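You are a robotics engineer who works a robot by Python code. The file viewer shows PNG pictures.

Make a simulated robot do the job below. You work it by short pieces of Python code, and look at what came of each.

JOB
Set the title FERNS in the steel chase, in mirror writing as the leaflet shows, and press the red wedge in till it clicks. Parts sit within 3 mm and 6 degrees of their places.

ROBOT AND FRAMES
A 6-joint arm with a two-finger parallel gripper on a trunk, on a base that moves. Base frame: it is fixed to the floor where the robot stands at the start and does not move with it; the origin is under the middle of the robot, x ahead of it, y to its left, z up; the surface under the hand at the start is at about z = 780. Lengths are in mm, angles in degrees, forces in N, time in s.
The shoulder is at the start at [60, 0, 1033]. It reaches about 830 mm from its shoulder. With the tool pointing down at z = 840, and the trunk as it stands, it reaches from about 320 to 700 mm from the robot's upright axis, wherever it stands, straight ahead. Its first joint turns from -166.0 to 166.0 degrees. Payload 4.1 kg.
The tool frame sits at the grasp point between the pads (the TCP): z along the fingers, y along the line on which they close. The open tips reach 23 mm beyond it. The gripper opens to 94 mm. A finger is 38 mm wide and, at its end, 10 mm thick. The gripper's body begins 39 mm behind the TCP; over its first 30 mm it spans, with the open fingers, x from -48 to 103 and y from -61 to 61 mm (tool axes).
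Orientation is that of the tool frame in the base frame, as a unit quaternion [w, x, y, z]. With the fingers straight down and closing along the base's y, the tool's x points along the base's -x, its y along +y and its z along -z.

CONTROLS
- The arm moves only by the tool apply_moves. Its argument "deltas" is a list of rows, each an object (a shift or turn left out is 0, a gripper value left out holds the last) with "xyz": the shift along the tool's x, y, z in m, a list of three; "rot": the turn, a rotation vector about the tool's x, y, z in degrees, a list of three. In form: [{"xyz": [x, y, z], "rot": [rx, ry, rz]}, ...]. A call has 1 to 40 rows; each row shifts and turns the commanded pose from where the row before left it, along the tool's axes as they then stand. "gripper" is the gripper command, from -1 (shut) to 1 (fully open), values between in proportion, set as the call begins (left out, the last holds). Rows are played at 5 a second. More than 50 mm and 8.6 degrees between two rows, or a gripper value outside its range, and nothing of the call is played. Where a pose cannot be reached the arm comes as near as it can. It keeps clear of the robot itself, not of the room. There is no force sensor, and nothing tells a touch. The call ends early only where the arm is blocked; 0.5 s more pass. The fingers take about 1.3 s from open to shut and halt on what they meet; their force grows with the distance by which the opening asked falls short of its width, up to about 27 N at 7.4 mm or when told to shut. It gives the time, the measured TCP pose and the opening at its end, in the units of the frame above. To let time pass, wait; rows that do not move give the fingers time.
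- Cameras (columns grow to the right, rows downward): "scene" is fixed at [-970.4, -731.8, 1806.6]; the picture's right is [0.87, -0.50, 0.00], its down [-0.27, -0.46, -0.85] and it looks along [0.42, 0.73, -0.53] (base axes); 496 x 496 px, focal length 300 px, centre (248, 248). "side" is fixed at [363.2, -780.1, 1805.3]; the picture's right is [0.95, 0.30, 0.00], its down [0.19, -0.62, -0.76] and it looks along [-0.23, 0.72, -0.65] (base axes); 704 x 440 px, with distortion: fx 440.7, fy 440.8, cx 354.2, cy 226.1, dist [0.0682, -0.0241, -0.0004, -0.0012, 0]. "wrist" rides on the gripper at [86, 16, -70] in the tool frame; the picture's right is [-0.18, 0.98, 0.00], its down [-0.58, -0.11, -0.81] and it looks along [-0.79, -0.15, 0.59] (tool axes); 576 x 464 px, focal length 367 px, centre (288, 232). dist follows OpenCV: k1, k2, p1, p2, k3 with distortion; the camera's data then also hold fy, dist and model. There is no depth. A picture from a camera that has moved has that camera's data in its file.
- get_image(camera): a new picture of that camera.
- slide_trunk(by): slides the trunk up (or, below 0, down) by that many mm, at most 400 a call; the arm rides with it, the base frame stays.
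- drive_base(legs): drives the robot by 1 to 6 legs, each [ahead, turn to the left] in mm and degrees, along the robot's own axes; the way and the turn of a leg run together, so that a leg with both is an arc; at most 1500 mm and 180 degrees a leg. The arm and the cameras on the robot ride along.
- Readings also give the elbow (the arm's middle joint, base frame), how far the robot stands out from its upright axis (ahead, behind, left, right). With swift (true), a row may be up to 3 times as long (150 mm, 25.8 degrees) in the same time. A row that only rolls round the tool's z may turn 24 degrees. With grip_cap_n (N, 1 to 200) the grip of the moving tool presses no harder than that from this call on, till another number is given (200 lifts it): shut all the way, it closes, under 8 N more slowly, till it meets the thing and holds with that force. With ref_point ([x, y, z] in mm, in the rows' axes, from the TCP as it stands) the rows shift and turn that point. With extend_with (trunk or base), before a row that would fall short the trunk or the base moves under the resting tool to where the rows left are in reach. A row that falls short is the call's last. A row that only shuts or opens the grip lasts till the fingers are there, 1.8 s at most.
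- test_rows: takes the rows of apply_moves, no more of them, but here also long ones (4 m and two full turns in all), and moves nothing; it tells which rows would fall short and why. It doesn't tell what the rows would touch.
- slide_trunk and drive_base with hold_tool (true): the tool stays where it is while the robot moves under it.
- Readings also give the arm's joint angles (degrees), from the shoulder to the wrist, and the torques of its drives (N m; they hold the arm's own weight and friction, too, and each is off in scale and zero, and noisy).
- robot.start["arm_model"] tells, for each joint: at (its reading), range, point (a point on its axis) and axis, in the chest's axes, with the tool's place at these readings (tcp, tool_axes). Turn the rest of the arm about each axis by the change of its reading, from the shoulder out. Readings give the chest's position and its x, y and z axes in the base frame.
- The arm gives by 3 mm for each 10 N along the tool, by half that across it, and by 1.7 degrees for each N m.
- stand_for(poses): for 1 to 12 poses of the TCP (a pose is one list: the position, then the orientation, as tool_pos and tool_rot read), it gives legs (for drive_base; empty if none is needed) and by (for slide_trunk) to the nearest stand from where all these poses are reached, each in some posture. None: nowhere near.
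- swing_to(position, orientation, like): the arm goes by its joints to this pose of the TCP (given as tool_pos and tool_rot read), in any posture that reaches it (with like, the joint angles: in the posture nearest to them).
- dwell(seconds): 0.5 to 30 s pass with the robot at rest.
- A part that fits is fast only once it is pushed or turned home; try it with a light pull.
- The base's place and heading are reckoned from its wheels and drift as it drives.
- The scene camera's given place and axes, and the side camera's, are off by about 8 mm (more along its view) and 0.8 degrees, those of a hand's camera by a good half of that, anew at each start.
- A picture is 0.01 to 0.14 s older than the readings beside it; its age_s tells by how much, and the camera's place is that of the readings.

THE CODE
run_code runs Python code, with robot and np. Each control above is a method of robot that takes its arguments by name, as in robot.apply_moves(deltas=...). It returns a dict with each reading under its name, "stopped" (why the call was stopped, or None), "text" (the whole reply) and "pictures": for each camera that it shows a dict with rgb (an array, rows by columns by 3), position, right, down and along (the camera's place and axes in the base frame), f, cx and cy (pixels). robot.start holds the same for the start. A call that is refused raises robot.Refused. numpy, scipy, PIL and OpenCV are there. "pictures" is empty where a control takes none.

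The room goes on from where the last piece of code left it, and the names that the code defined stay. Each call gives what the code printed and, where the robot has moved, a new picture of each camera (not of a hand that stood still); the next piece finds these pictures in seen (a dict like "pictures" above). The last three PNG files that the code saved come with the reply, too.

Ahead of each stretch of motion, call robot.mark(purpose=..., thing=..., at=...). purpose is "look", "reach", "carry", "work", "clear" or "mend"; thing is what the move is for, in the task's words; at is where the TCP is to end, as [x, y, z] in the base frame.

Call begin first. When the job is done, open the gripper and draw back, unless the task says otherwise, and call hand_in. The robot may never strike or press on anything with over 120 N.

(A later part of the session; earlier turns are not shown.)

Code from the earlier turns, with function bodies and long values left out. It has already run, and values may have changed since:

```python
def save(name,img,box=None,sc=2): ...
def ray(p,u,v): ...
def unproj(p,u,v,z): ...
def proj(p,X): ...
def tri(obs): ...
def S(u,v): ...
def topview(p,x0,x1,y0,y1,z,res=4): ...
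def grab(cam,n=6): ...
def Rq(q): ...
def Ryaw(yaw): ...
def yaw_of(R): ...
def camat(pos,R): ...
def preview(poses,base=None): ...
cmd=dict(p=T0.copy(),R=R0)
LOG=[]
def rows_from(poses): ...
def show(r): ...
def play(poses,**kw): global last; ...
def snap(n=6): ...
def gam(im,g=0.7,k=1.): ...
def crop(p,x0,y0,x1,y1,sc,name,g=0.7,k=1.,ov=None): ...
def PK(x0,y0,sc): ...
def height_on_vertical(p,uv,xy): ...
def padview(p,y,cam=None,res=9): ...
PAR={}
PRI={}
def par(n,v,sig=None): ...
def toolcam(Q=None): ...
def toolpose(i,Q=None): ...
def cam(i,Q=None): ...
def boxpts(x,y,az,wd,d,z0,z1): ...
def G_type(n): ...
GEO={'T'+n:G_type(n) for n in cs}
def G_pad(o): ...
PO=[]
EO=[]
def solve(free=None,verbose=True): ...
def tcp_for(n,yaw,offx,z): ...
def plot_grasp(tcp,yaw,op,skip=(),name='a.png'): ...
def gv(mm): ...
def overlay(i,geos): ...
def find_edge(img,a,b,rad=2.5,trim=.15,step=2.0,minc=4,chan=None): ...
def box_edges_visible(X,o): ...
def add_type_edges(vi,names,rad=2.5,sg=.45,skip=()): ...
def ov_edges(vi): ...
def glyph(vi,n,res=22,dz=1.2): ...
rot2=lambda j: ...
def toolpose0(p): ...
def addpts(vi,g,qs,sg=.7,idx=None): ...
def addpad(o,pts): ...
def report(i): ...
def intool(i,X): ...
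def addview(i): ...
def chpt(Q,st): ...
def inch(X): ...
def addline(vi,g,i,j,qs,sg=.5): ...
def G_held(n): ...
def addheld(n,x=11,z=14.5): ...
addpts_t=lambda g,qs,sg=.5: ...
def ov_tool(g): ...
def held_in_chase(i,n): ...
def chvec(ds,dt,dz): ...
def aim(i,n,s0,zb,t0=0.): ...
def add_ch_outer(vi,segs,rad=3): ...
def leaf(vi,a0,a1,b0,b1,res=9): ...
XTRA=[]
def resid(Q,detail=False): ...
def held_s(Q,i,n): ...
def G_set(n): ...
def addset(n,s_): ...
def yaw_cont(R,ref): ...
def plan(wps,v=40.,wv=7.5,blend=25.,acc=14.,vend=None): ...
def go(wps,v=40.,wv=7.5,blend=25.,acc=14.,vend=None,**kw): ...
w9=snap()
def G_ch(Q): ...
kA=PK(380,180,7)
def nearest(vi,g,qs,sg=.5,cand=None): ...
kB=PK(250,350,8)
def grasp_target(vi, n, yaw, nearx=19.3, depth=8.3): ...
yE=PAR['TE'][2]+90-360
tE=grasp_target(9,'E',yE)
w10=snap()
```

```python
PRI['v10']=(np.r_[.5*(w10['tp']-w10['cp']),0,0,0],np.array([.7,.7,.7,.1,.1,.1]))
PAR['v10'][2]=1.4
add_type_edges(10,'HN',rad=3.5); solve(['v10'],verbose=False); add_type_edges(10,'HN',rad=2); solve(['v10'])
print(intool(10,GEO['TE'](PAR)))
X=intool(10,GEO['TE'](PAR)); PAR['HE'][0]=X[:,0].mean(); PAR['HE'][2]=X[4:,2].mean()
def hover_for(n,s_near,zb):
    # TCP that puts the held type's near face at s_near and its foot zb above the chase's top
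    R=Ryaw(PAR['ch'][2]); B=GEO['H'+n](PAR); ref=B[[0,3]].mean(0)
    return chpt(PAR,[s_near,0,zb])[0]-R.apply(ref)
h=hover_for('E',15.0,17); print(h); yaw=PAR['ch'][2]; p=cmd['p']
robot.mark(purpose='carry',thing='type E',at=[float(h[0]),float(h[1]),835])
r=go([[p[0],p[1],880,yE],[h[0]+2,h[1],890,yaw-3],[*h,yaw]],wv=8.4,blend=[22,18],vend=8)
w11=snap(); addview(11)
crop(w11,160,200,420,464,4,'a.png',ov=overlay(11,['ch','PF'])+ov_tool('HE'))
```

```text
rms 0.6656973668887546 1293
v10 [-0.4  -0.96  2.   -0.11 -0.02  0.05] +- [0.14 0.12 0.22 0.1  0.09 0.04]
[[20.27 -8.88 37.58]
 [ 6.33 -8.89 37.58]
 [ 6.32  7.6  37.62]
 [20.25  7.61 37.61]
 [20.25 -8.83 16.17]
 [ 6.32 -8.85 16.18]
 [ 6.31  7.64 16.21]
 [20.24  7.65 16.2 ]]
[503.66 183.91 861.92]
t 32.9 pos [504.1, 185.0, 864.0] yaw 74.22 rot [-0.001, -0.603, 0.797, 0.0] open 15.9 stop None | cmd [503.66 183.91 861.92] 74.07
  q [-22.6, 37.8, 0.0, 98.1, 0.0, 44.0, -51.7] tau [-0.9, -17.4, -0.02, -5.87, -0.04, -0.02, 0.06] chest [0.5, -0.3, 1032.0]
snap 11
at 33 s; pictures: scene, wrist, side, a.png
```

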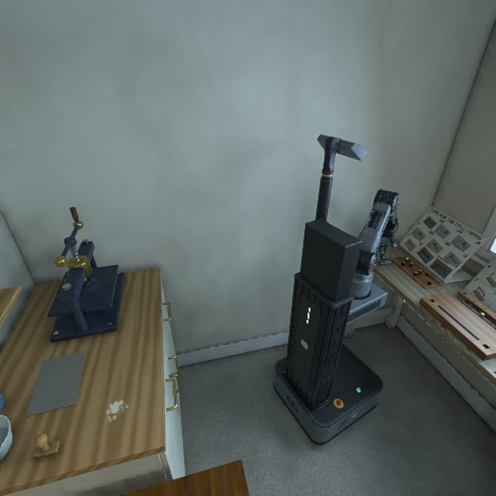

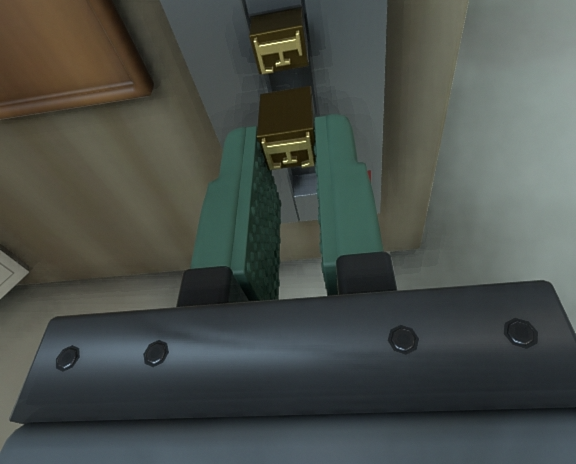

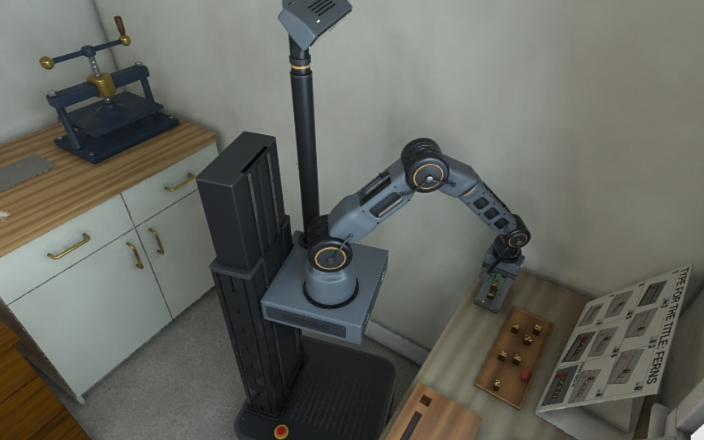

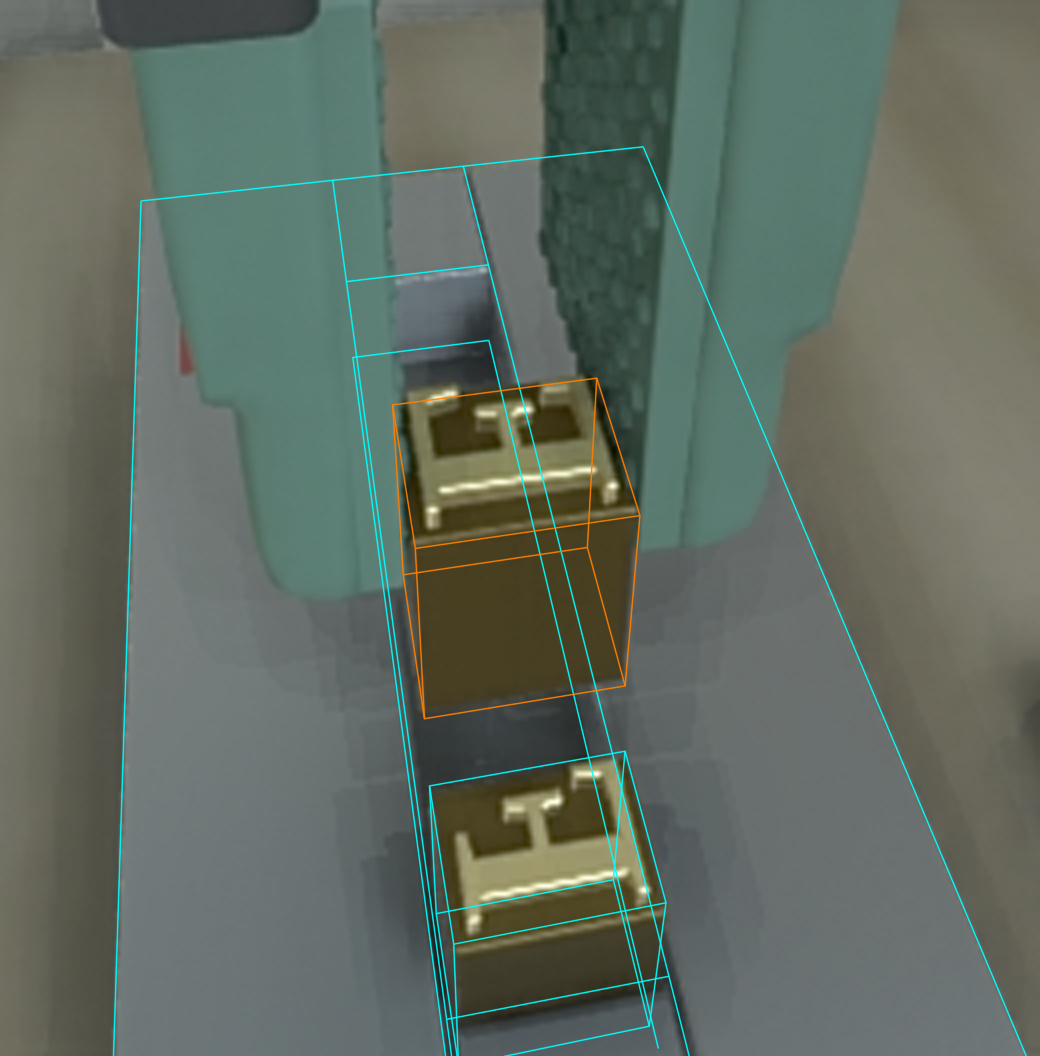

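```python
save('a.png',np.hstack([crop(w11,245,280,335,395,8,None,g=.6),crop(w11,255,349,345,464,8,None,g=.6)]),None,1)
crop(w11,245,230,305,300,10,'b.png',g=.6)
```

```text
at 33 s; pictures: a.png, b.png
```

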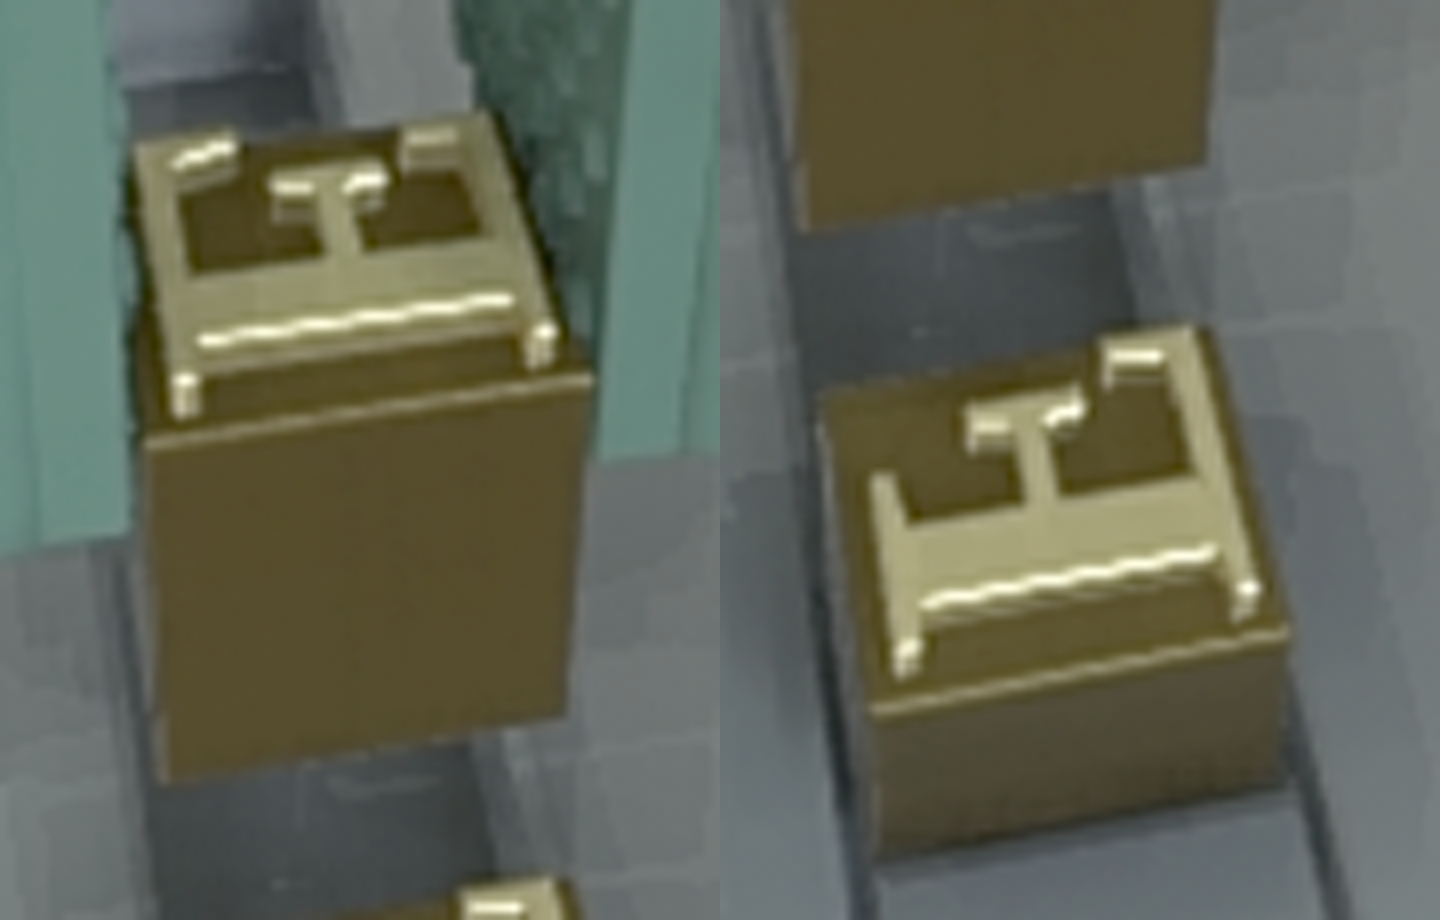

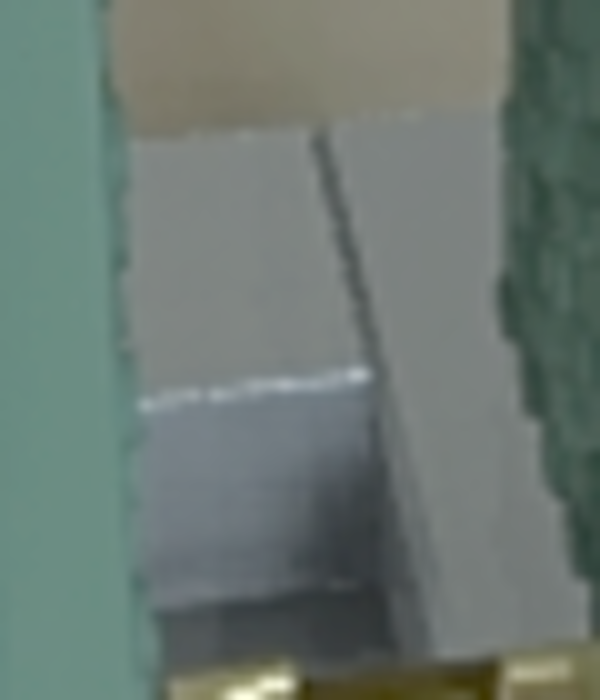

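```python
kA=PK(245,280,8); kB=lambda X,Y:PK(255,349,8)(X-720,Y); kC=PK(245,230,10)
addpts_t('HE',{7:kA(146,442),4:kA(594,376),3:kA(163,786),0:kA(565,717)}); EO.append(('tool','HE',5,6,np.array([kA(320,138)]),.6))
addpts(11,'PF',{7:kB(871,711),4:kB(1292,631),6:kB(820,397)},.5); addline(11,'PF',4,5,[kB(1212,335)]); addline(11,'PF',0,4,[kB(1284,780)]); addline(11,'PF',3,7,[kB(879,860)])
addline(11,'ch',0,1,[kB(900,862),kB(1260,790)]); addline(11,'ch',15,16,[kB(1345,915)]); addline(11,'ch',14,17,[kB(868,915)],.8)
addpts(11,'ch',{16:kC(318,128),2:kC(379,372)}); addline(11,'ch',10,11,[kC(140,140),kC(495,105)]); addline(11,'ch',2,3,[kC(150,403)])
add_ch_outer(11,[(8,11,0.18,.85),(9,10,.17,.45)])
def pick_link(vi,n):
    def f(Q):
        t,R=toolpose(vi,Q); return ((t+R.apply(GEO['H'+n](Q)[:4].mean(0)))[2]-Q['ty'][2])/.25
    XTRA.append(f)
pick_link(4,'F'); pick_link(10,'E')
def loosen(i): PRI['v%d'%i]=(np.r_[.4*(LOG[i]['tp']-LOG[i]['cp']),0,0,0],np.array([.6,.6,.7,.1,.1,.1]))
for i in range(1,12):
    if i!=7: loosen(i)
solve(verbose=['he','pad','ty','ch','cd','fr','sd','PF','HF','HE','TE','TF']+['v%d'%i for i in range(12)])
print(held_in_chase(11,'E')); print(inch(GEO['PF'](PAR)))
c=cam(11); print(inch(height_on_vertical(c,kC(375,583),GEO['ch'](PAR)[2])))
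```

```text
rms 0.6578920776340845 1346
he [ 1.7  -2.21 -1.53  0.29  0.15 -0.34] +- [0.27 0.19 0.42 0.06 0.08 0.08]
pad [ 18.15  23.02 -28.62   1.03] +- [0.14 0.3  0.39 0.11]
ty [ 16.53  21.37 785.07] +- [0.05 0.08 0.54]
TF [ 567.14 -108.85 -131.35   12.64] +- [0.34 0.31 0.39 0.12]
TE [621.64 126.34 117.19  13.88] +- [0.3  0.3  0.4  0.15]
v0 [ 0.41  0.09 -0.01 -0.02  0.    0.04] +- [0.7  0.6  0.71 0.08 0.09 0.07]
v1 [-0.03 -0.69 -0.01 -0.15  0.09 -0.05] +- [0.39 0.42 0.43 0.09 0.09 0.06]
v2 [ 1.09  0.46 -0.05 -0.05 -0.08 -0.07] +- [0.35 0.37 0.52 0.1  0.11 0.1 ]
v3 [-0.54  0.04 -0.3  -0.03 -0.   -0.03] +- [0.34 0.35 0.41 0.1  0.09 0.09]
v4 [-0.33  0.24  0.03 -0.06 -0.01 -0.01] +- [0.34 0.37 0.46 0.1  0.1  0.1 ]
v5 [ 0.37 -0.12 -1.03 -0.01 -0.03  0.08] +- [0.27 0.3  0.38 0.09 0.1  0.08]
ch [494.15 150.13  74.06 806.92] +- [0.25 0.29 0.1  0.5 ]
cd [18.09 87.08 13.36 20.47 20.85 69.43 26.66] +- [0.09 0.31 0.27 0.1  0.28 0.22 0.24]
HF [10.95 -0.06 14.78  0.01  0.02] +- [0.41 0.1  0.57 0.43 0.24]
v6 [ 0.12  0.3  -0.33 -0.03 -0.03  0.01] +- [0.27 0.29 0.35 0.08 0.1  0.07]
fr [11.55] +- [0.13]
v7 [ 0.27  0.26  1.11 -0.06 -0.28 -0.04] +- [0.28 0.3  0.36 0.14 0.2  0.08]
v8 [-0.13 -0.5   0.27 -0.08  0.   -0.04] +- [0.26 0.3  0.35 0.11 0.09 0.08]
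sd [11.25] +- [0.29]
PF [ 7.44  0.04 -0.58] +- [0.21 0.08 0.4 ]
v9 [ 0.95  0.23  0.57 -0.07 -0.03  0.12] +- [0.37 0.32 0.32 0.07 0.08 0.06]
v10 [ 0.19 -0.74  1.8  -0.09 -0.03  0.04] +- [0.37 0.32 0.41 0.1  0.09 0.07]
HE [12.48  0.01 16.49  0.18 -0.02] +- [0.33 0.09 0.49 0.41 0.23]
v11 [0.22 0.78 0.45 0.01 0.02 0.02] +- [0.28 0.31 0.37 0.09 0.1  0.08]
[[16.43  8.11 17.6 ]
 [30.31  8.1  17.56]
 [30.3  -8.43 17.57]
 [16.42 -8.42 17.62]
 [16.5   8.12 38.97]
 [30.37  8.11 38.93]
 [30.36 -8.42 38.94]
 [16.48 -8.41 38.98]]
[[  1.21   8.37 -11.25]
 [ 13.84   8.24 -11.25]
 [ 13.67  -8.29 -11.25]
 [  1.04  -8.16 -11.25]
 [  1.21   8.37  10.12]
 [ 13.84   8.24  10.12]
 [ 13.67  -8.29  10.12]
 [  1.04  -8.16  10.12]]
[ 87.09   8.96 -14.87]
at 33 s; pictures: none, as the robot has not moved
```

```python
t1=aim(11,'E',15.3,12.5); t2=aim(11,'E',15.2,3.); yaw=PAR['ch'][2]
r=go([[*t1,yaw],[*t2,yaw]],v=7,acc=4,blend=2)
w12=snap(); addview(12); loosen(12)
save('a.png',np.hstack([crop(w12,245,310,345,440,7,None,g=.6),crop(w12,245,310,345,440,7,None,g=.6,ov=overlay(12,['ch','PF'])+ov_tool('HE'))]),None,1)
crop(w12,245,205,305,275,10,'b.png',g=.6)
```

```text
t 33.9 pos [503.4, 183.8, 848.3] yaw 74.22 rot [-0.001, -0.603, 0.797, 0.0] open 15.9 stop None | cmd [503.48 182.69 847.33] 74.06
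  q [-22.4, 39.3, 0.0, 98.4, 0.0, 42.2, -51.8] tau [-0.19, -17.22, -0.26, -5.74, -0.01, 0.01, 0.01] chest [0.5, -0.3, 1031.9]
snap 12
at 34 s; pictures: scene, wrist, side, a.png, b.png
```

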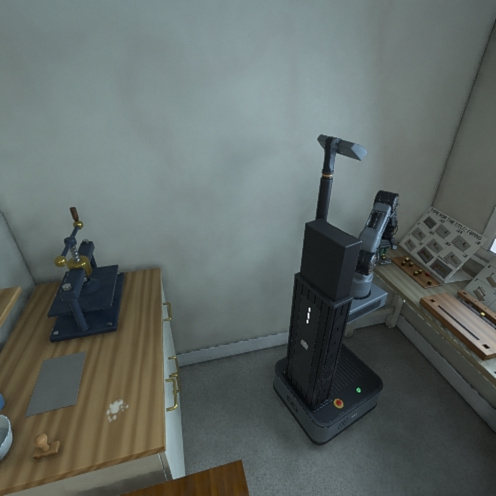

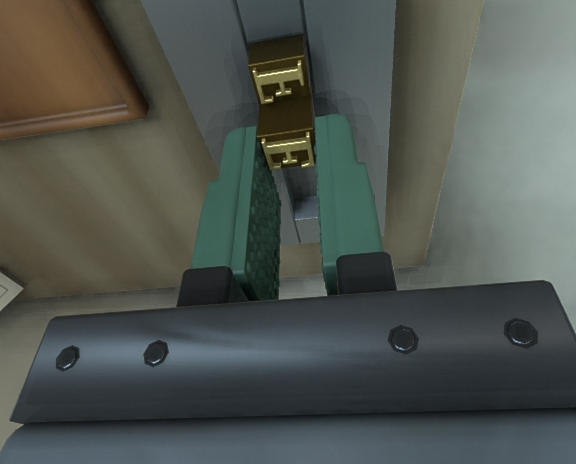

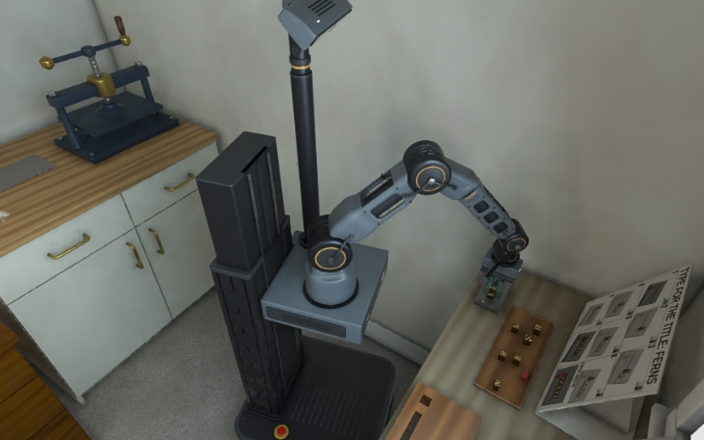

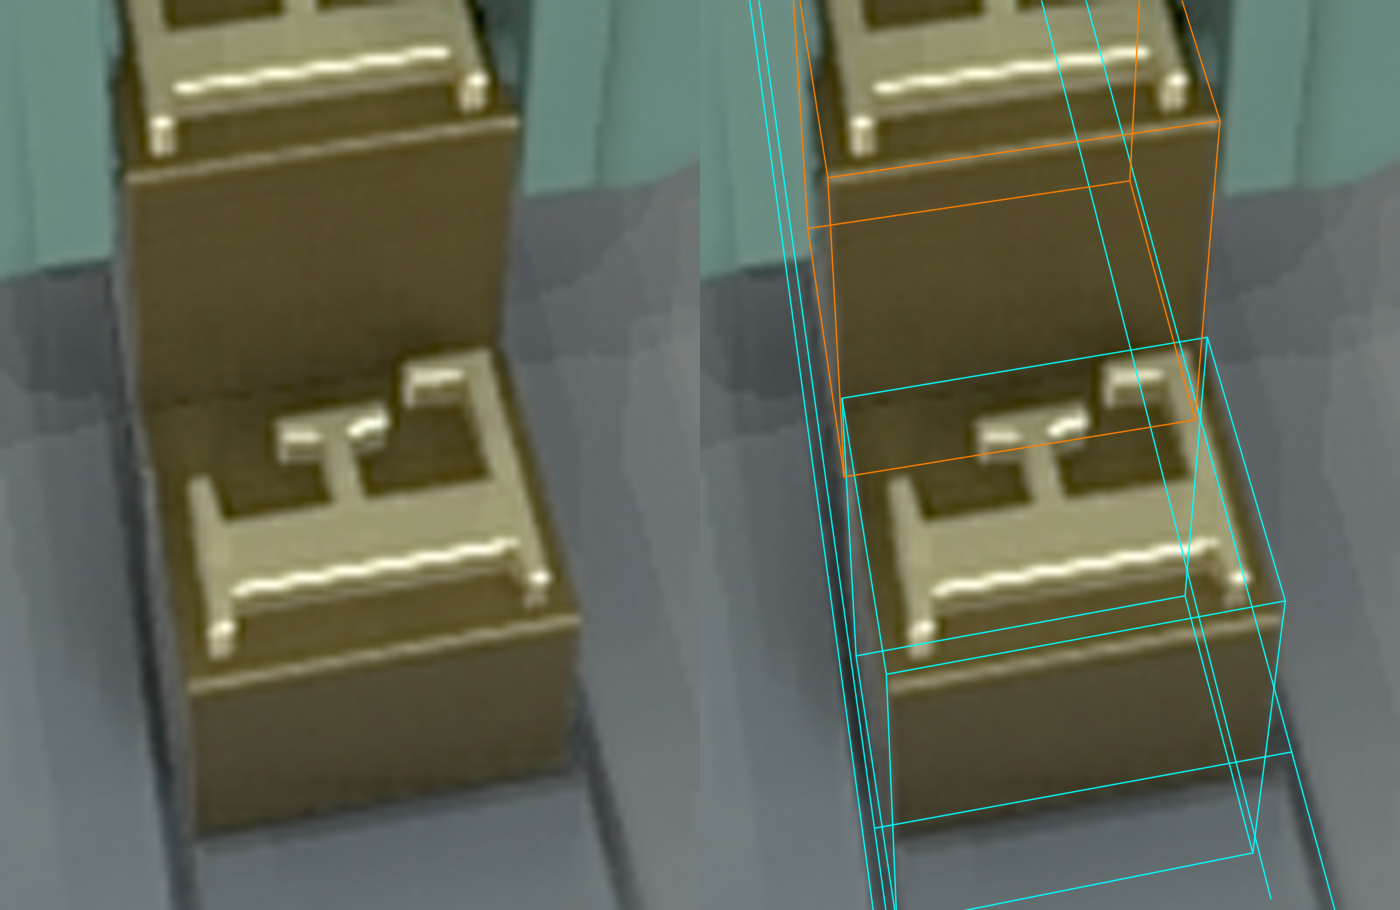

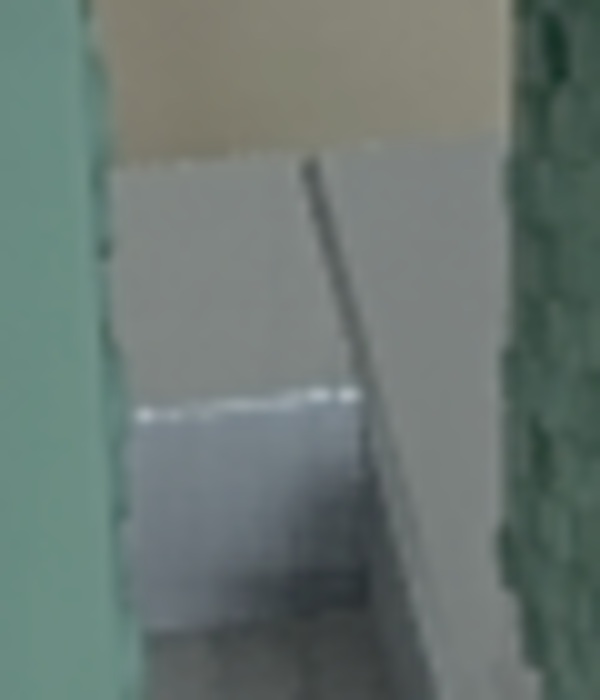

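```python
kA=PK(245,310,7); kC=PK(245,205,10)
addpts(12,'PF',{7:kA(188,688),4:kA(582,617),6:kA(143,412)},.5); addline(12,'PF',0,4,[kA(569,765)]); addline(12,'PF',3,7,[kA(196,835)])
addline(12,'ch',0,1,[kA(210,838),kA(555,774)]); addline(12,'ch',15,16,[kA(627,905)]); addline(12,'ch',14,17,[kA(184,905)],.8)
addpts(12,'ch',{16:kC(308,155),2:kC(368,392)}); addline(12,'ch',10,11,[kC(120,167),kC(495,133)]); addline(12,'ch',2,3,[kC(145,413)])
add_ch_outer(12,[(8,11,0.1,.8),(9,10,.1,.38)])
solve(['v12']); print(held_in_chase(12,'E'))
```

```text
rms 0.6524494390893104 1386
v12 [-0.07  0.26  1.27 -0.01 -0.01  0.07] +- [0.09 0.12 0.17 0.08 0.09 0.08]
[[14.63  8.17  3.84]
 [28.5   8.15  3.8 ]
 [28.48 -8.38  3.8 ]
 [14.61 -8.36  3.85]
 [14.7   8.17 25.21]
 [28.57  8.15 25.17]
 [28.55 -8.37 25.17]
 [14.68 -8.36 25.22]]
at 34 s; pictures: none, as the robot has not moved
```

```python
t2=aim(12,'E',14.6,-10.6)
r=go([[*t2,yaw]],v=4,acc=3)
w13=snap(); addview(13); loosen(13)
crop(w13,160,160,420,464,3.5,'a.png',ov=overlay(13,['ch','PF'])+ov_tool('HE'))
```

```text
t 35.2 pos [505.3, 184.4, 834.6] yaw 74.22 rot [-0.001, -0.603, 0.797, 0.0] open 15.9 stop None | cmd [503.58 182.64 832.91] 74.06
  q [-22.4, 41.2, 0.0, 98.1, 0.0, 40.7, -51.8] tau [-0.79, -16.77, -0.18, -6.17, -0.07, 0.0, 0.05] chest [0.4, -0.3, 1032.0]
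snap 13
at 35 s; pictures: scene, wrist, side, a.png
```

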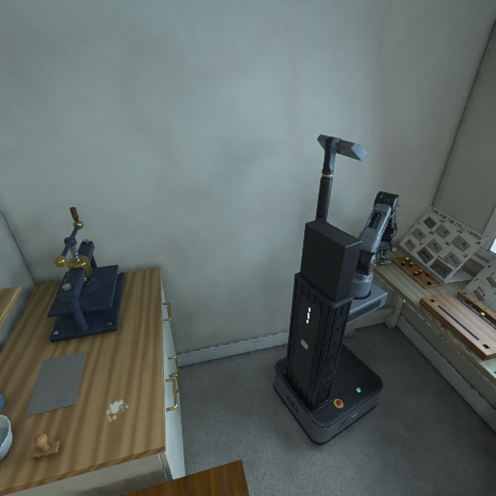

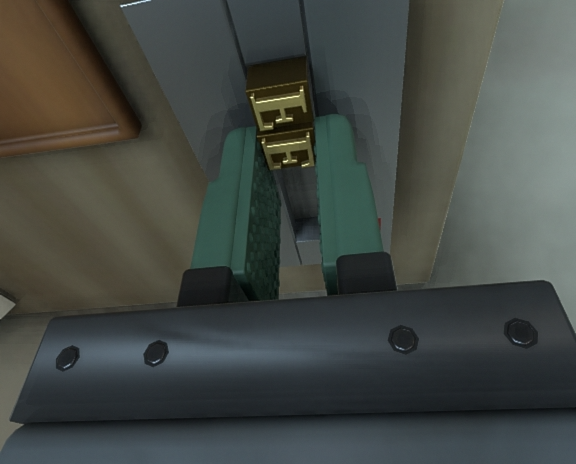

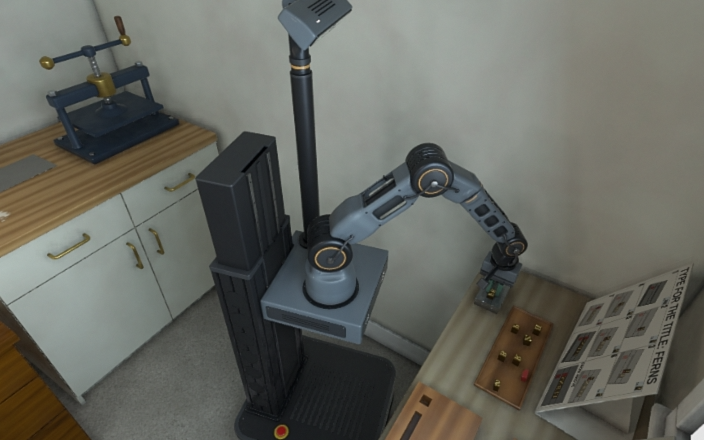

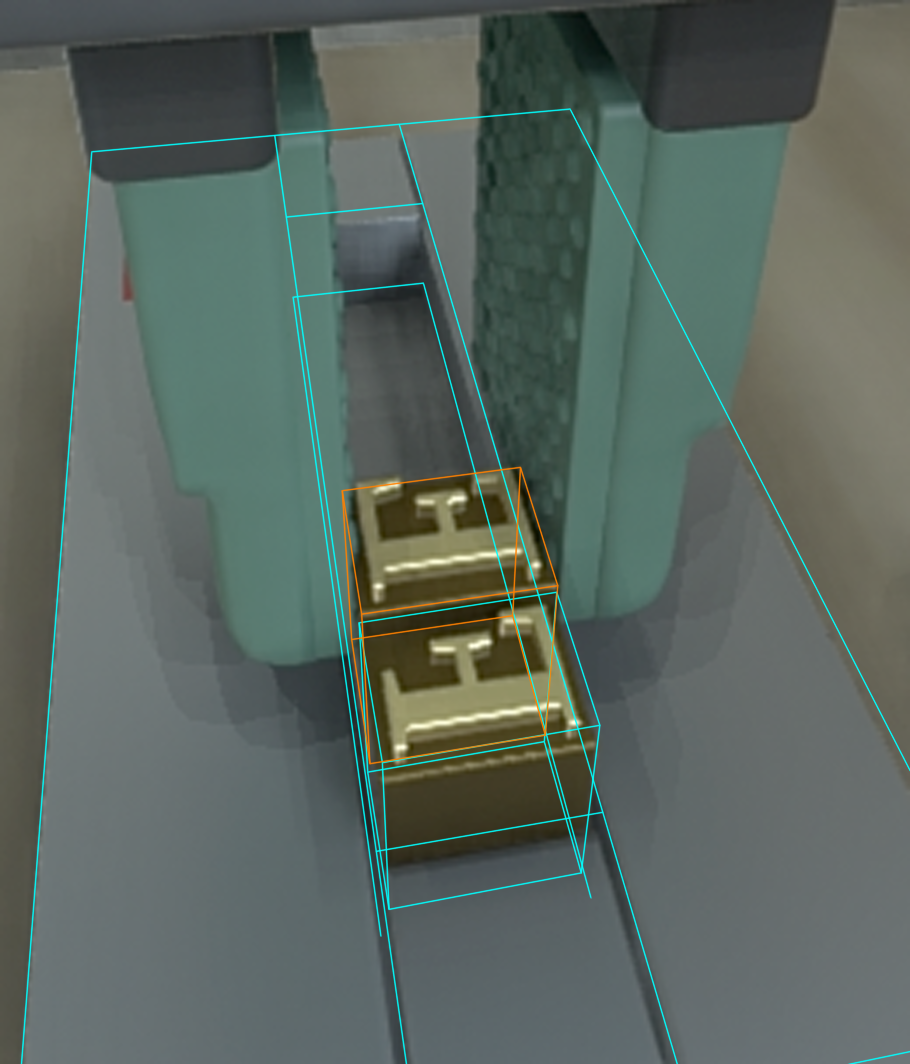

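```python
save('a.png',np.hstack([crop(w13,245,310,345,440,7,None,g=.6),crop(w13,245,180,345,310,7,None,g=.6)]),None,1)
```

```text
at 35 s; pictures: a.png
```

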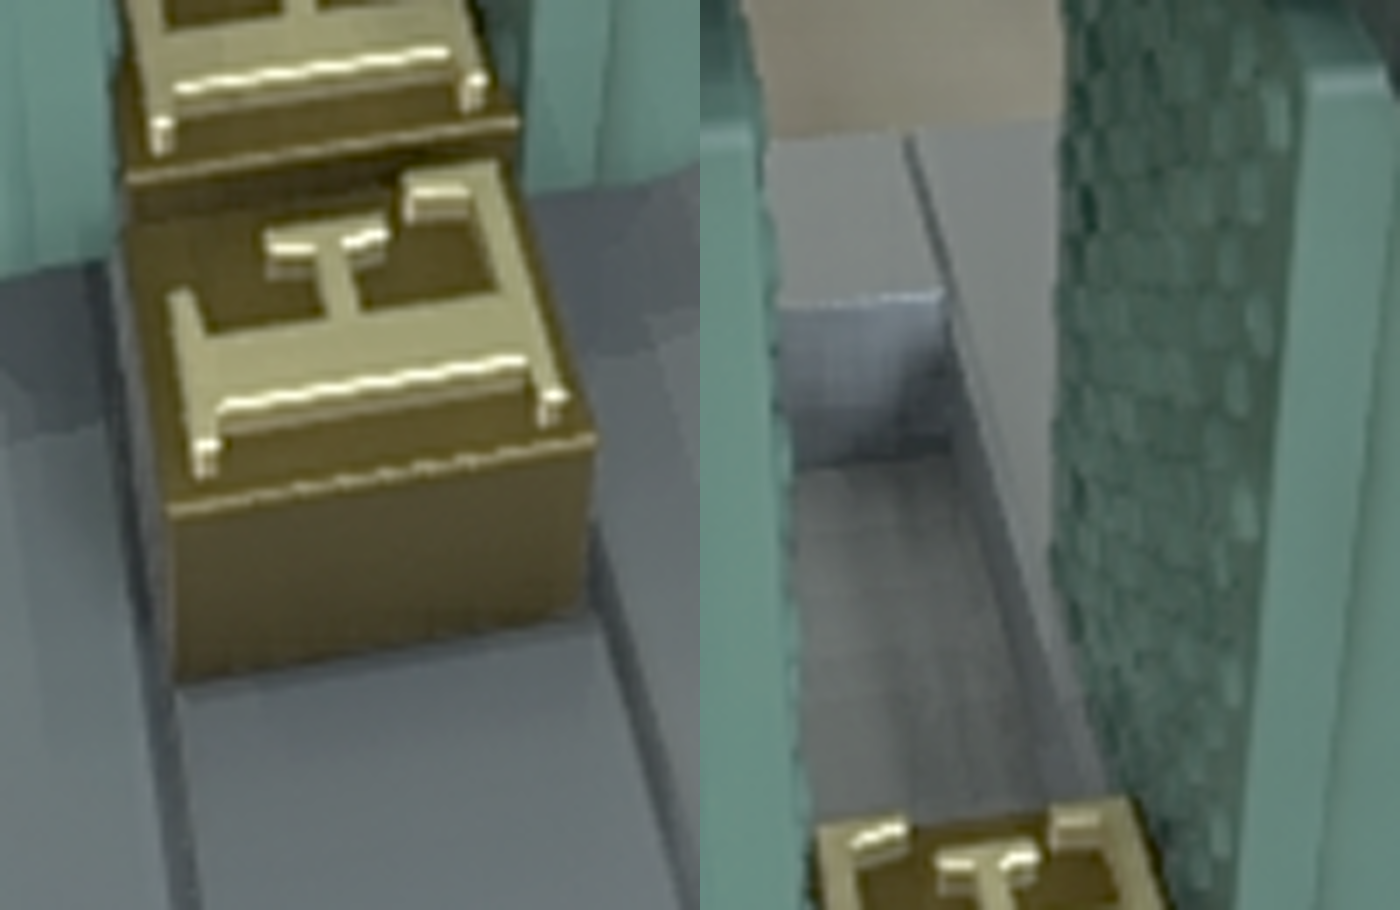

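```python
kA=PK(245,310,7); kC=lambda X,Y:PK(245,180,7)(X-700,Y)
addpts(13,'PF',{7:kA(167,513),4:kA(598,436),6:kA(125,228)},.5); addline(13,'PF',0,4,[kA(585,600)]); addline(13,'PF',3,7,[kA(177,680)])
addline(13,'ch',0,1,[kA(190,683),kA(570,613)]); addline(13,'ch',15,16,[kA(690,880)]); addline(13,'ch',14,17,[kA(184,905)],.8)
addpts(13,'ch',{16:kC(908,133),2:kC(950,291)}); addline(13,'ch',10,11,[kC(775,141),kC(1050,120)]); addline(13,'ch',2,3,[kC(790,305)])
add_ch_outer(13,[(8,11,0.03,.75),(9,10,.03,.3)])
solve(verbose=['he','ty','ch','cd','sd','PF','HE','v11','v12','v13']); print(held_in_chase(13,'E')); print(inch(GEO['PF'](PAR)))
yR=PAR['TR'][2]+90; tR=tcp_for('R',yR,19.3-PAR['TR'][3]/2,821); print(tR,yR); plot_grasp(tR,yR,24,'FE')
```

```text
rms 0.6488810625049176 1423
he [ 1.7  -2.23 -1.52  0.28  0.14 -0.34] +- [0.26 0.18 0.41 0.06 0.08 0.08]
ty [ 16.53  21.37 784.95] +- [0.05 0.08 0.54]
ch [494.14 150.12  74.04 806.74] +- [0.22 0.26 0.09 0.49]
cd [18.1  87.05 13.37 20.47 20.79 69.38 26.64] +- [0.08 0.29 0.26 0.1  0.23 0.21 0.23]
sd [11.27] +- [0.27]
PF [ 7.48  0.07 -0.51] +- [0.18 0.06 0.28]
HE [12.48  0.01 16.49  0.17 -0.02] +- [0.33 0.09 0.49 0.41 0.23]
v11 [0.26 0.81 0.21 0.01 0.03 0.01] +- [0.24 0.27 0.35 0.09 0.1  0.08]
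v12 [-0.03  0.29  1.03 -0.02  0.    0.05] +- [0.24 0.26 0.33 0.08 0.09 0.08]
v13 [ 0.58  0.85  1.46  0.04 -0.02  0.03] +- [0.23 0.26 0.32 0.08 0.09 0.08]
[[ 15.38   8.71 -10.23]
 [ 29.26   8.7  -10.26]
 [ 29.24  -7.83 -10.25]
 [ 15.37  -7.81 -10.22]
 [ 15.43   8.72  11.14]
 [ 29.31   8.71  11.11]
 [ 29.29  -7.82  11.11]
 [ 15.42  -7.81  11.15]]
[[  1.23   8.39 -11.27]
 [ 13.88   8.28 -11.27]
 [ 13.73  -8.25 -11.27]
 [  1.08  -8.14 -11.27]
 [  1.23   8.39  10.1 ]
 [ 13.88   8.28  10.1 ]
 [ 13.73  -8.25  10.1 ]
 [  1.08  -8.14  10.1 ]]
[580.53 -17.71 821.  ] 70.57147488892018
at 35 s; pictures: a.png
```

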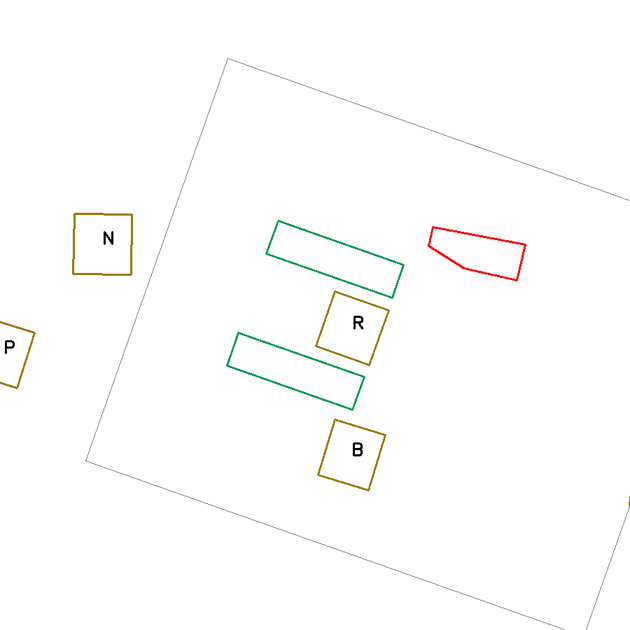

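```python
t2=aim(13,'E',14.1,-11.0,0.1)
r=play([(t2,cmd['R'])]*2)
robot.mark(purpose='clear',thing='type E',at=[float(x) for x in cmd['p']+[0,0,50]])
r=play([(cmd['p'],cmd['R'])]*2,gripper=gv(24))
w14=snap(); addview(14); loosen(14); addset('E',21.2)
save('a.png',np.hstack([crop(w14,245,275,345,425,7,None,g=.6),crop(w14,245,170,345,320,7,None,g=.6)]),None,1)
```

```text
t 35.7 pos [503.5, 182.5, 833.8] yaw 74.31 rot [0.002, -0.604, 0.797, 0.0] open 15.9 stop None | cmd [502.89 181.51 832.15] 74.06
  q [-22.3, 41.1, 0.0, 98.4, 0.1, 40.3, -52.0] tau [0.41, -16.62, -0.4, -4.95, -0.22, 0.39, 0.02] chest [0.5, -0.1, 1032.0]
t 36.7 pos [503.5, 181.1, 835.0] yaw 74.15 rot [0.002, -0.603, 0.798, 0.0] open 23.9 stop None | cmd [502.89 181.51 832.15] 74.06
  q [-22.3, 41.0, 0.0, 98.6, 0.1, 40.2, -52.0] tau [-0.55, -16.43, -0.2, -5.89, -0.01, 0.05, 0.04] chest [0.4, -0.3, 1032.0]
snap 14
at 37 s; pictures: scene, wrist, side, a.png
```

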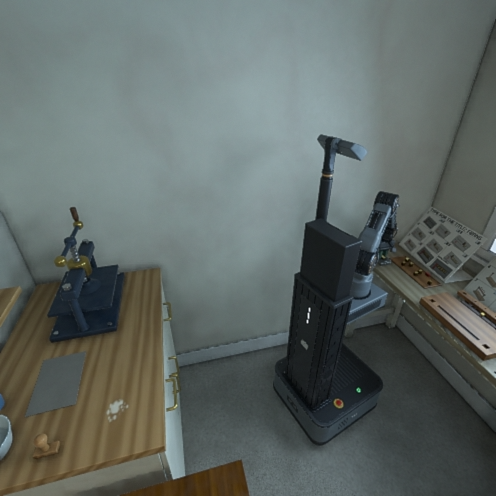

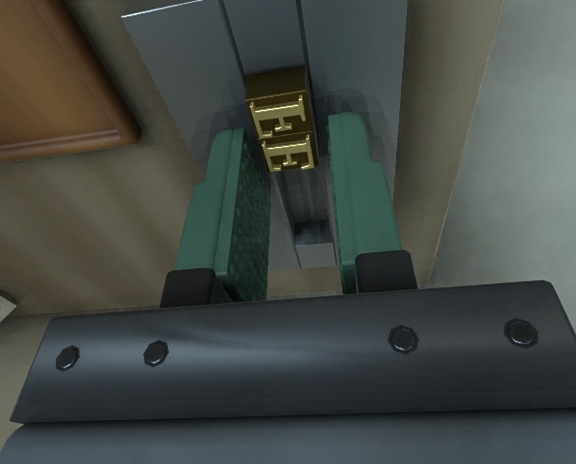

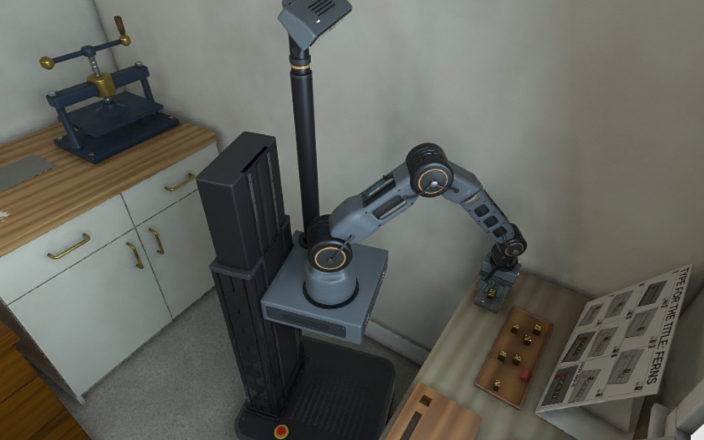

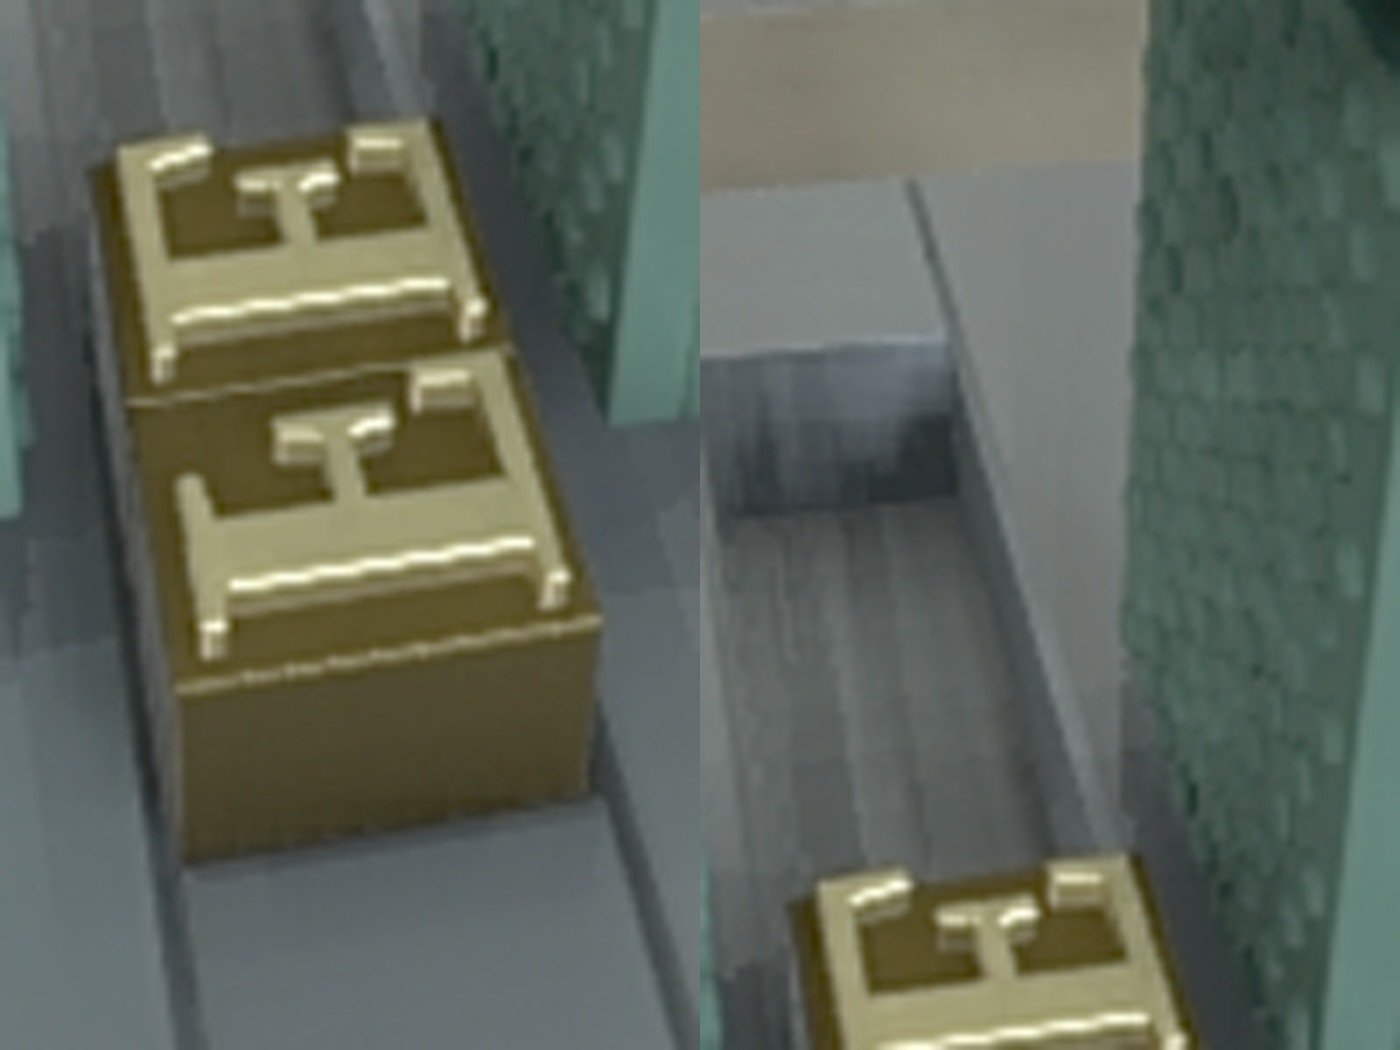

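```python
kA=PK(245,275,7); kC=lambda X,Y:PK(245,170,7)(X-700,Y)
addpts(14,'PF',{7:kA(178,692),4:kA(603,617)},.5); addline(14,'PF',0,4,[kA(589,785)]); addline(14,'PF',3,7,[kA(186,860)])
addpts(14,'PE',{7:kA(126,404),4:kA(518,348),6:kA(88,172)},.5); addline(14,'PE',4,5,[kA(443,130)]); addline(14,'PE',5,6,[kA(280,143)])
addline(14,'ch',0,1,[kA(200,866),kA(575,798)]); addline(14,'ch',15,16,[kA(690,1030)]); addline(14,'ch',14,17,[kA(188,1040)],.8)
addpts(14,'ch',{16:kC(908,177),2:kC(953,337)}); addline(14,'ch',10,11,[kC(710,193),kC(1130,160)]); addline(14,'ch',2,3,[kC(720,358)])
add_ch_outer(14,[(8,11,0.03,.45),(9,10,.03,.25)])
solve(['v14','PE']); print(inch(GEO['PE'](PAR))[4:])
tR=tcp_for('R',yR,19.0-PAR['TR'][3]/2,820.2); p=cmd['p']
robot.mark(purpose='reach',thing='type R',at=[float(x) for x in tR])
r=go([[p[0],p[1],875,74],[tR[0],tR[1],878,yR],[*tR,yR]],blend=[22,28],vend=6)
w15=snap(); addview(15); loosen(15)
crop(w15,100,220,500,440,3,'a.png',ov=overlay(15,['TR','TB','TN','TP']))
```

```text
rms 0.6492581887624213 1472
v14 [ 0.11  0.22  1.38  0.11 -0.03 -0.01] +- [0.08 0.11 0.13 0.08 0.09 0.08]
PE [21.22 -0.12 -0.65] +- [0.16 0.1  0.61]
[[14.38  8.22 10.1 ]
 [28.25  8.06 10.1 ]
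 [28.06 -8.46 10.1 ]
 [14.19 -8.3  10.1 ]]
t 39.6 pos [581.1, -17.4, 820.1] yaw 70.88 rot [0.001, -0.58, 0.815, 0.001] open 23.9 stop None | cmd [580.43 -17.99 820.2 ] 70.57
  q [1.9, 48.7, 0.0, 86.4, 0.3, 44.9, -72.9] tau [-0.46, -18.74, -0.19, -6.29, 0.0, 0.01, 0.04] chest [0.4, -0.3, 1032.0]
snap 15
at 40 s; pictures: scene, wrist, side, a.png
```

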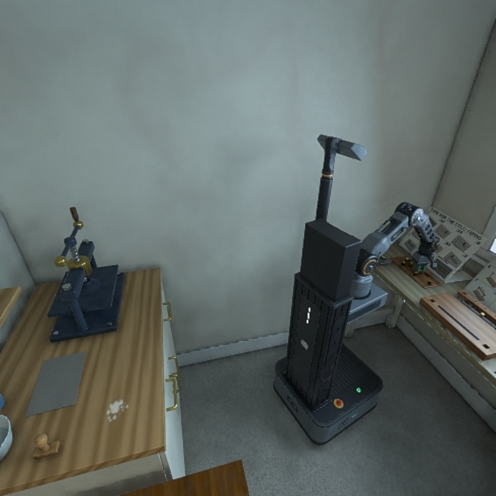

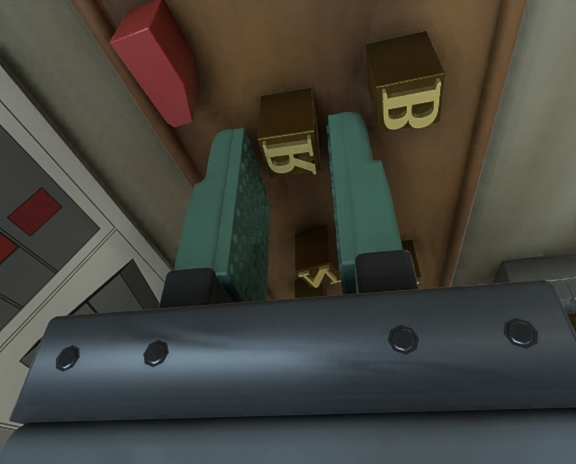

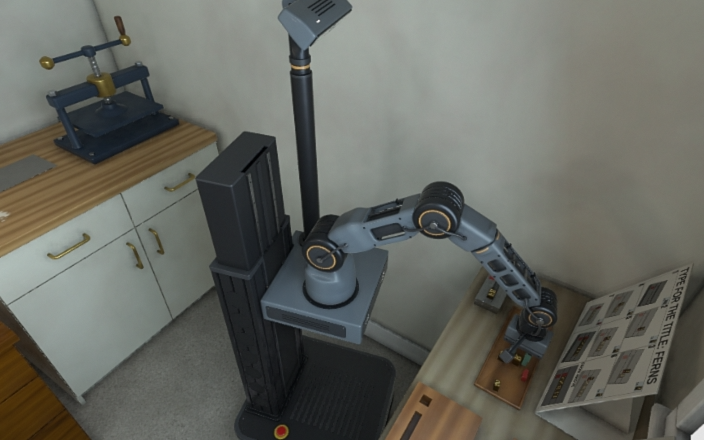

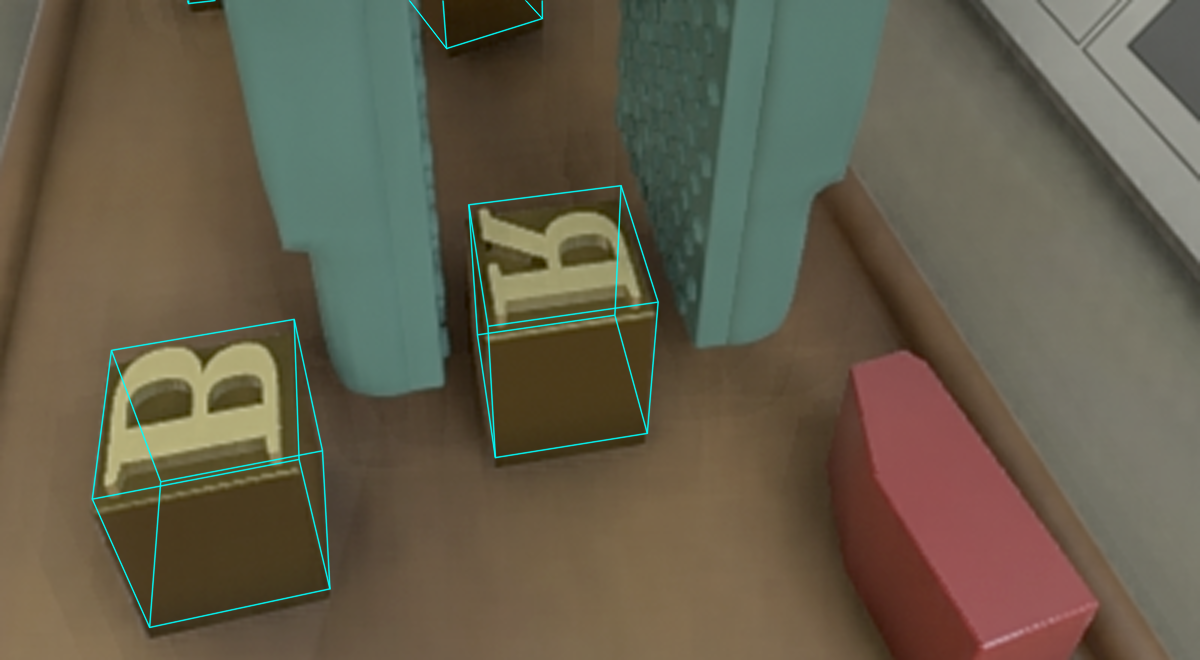

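```python
PAR['v15'][2]=1.2
add_type_edges(15,'RB',rad=3.5); solve(['v15'],verbose=False); add_type_edges(15,'RB',rad=2); solve(['v15'])
X=intool(15,GEO['TR'](PAR)); print(X)
r=play([(cmd['p'],cmd['R'])]*4,gripper=-1,grip_cap_n=15)
w16=snap(); addview(16); loosen(16); PAR['v16']=PAR['v15'].copy(); add_type_edges(16,'B',rad=3)
addheld('R',X[:,0].mean(),X[4:,2].mean()); pick_link(16,'R')
crop(w16,130,220,430,420,4,'a.png',ov=overlay(16,['TB'])+ov_tool('HR'))
if 15<r['opening']<17:
    h=hover_for('R',28.2+1.3,15); p=cmd['p']; yaw=PAR['ch'][2]
    robot.mark(purpose='carry',thing='type R',at=[float(h[0]),float(h[1]),833])
    r=go([[p[0],p[1],880,yR],[h[0],h[1],885,yaw],[*h,yaw]],blend=[25,20],vend=7)
    w17=snap(); addview(17); loosen(17)
    save('b.png',np.hstack([crop(w17,245,280,335,395,8,None,g=.6),crop(w17,255,349,345,464,8,None,g=.6)]),None,1)
    crop(w17,245,240,305,310,10,'c.png',g=.6)
```

```text
rms 0.6605032536219877 1526
v15 [ 0.4   0.38  1.29  0.06 -0.05  0.02] +- [0.05 0.1  0.15 0.1  0.09 0.08]
[[19.54 -7.99 36.52]
 [ 3.27 -7.99 36.54]
 [ 3.26  8.53 36.54]
 [19.53  8.54 36.52]
 [19.51 -8.   15.15]
 [ 3.24 -8.   15.17]
 [ 3.24  8.52 15.17]
 [19.5   8.53 15.15]]
t 41.2 pos [581.2, -17.4, 820.1] yaw 70.88 rot [0.001, -0.58, 0.815, 0.001] open 16.2 stop None | cmd [580.43 -17.99 820.2 ] 70.57
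  q [1.9, 48.7, 0.0, 86.4, 0.2, 44.9, -72.9] tau [-0.55, -18.19, -0.2, -6.25, -0.01, 0.07, 0.0] chest [0.4, -0.3, 1032.0]
snap 16
t 44.0 pos [506.3, 197.8, 860.3] yaw 74.15 rot [0.002, -0.603, 0.798, -0.001] open 16.2 stop None | cmd [507.63 197.25 858.27] 74.04
  q [-23.8, 39.3, 0.0, 96.0, -0.1, 44.4, -50.2] tau [-0.06, -16.37, -0.54, -6.41, -0.02, 0.01, -0.06] chest [0.4, -0.3, 1032.0]
snap 17
at 44 s; pictures: scene, wrist, side, a.png, b.png, c.png
```

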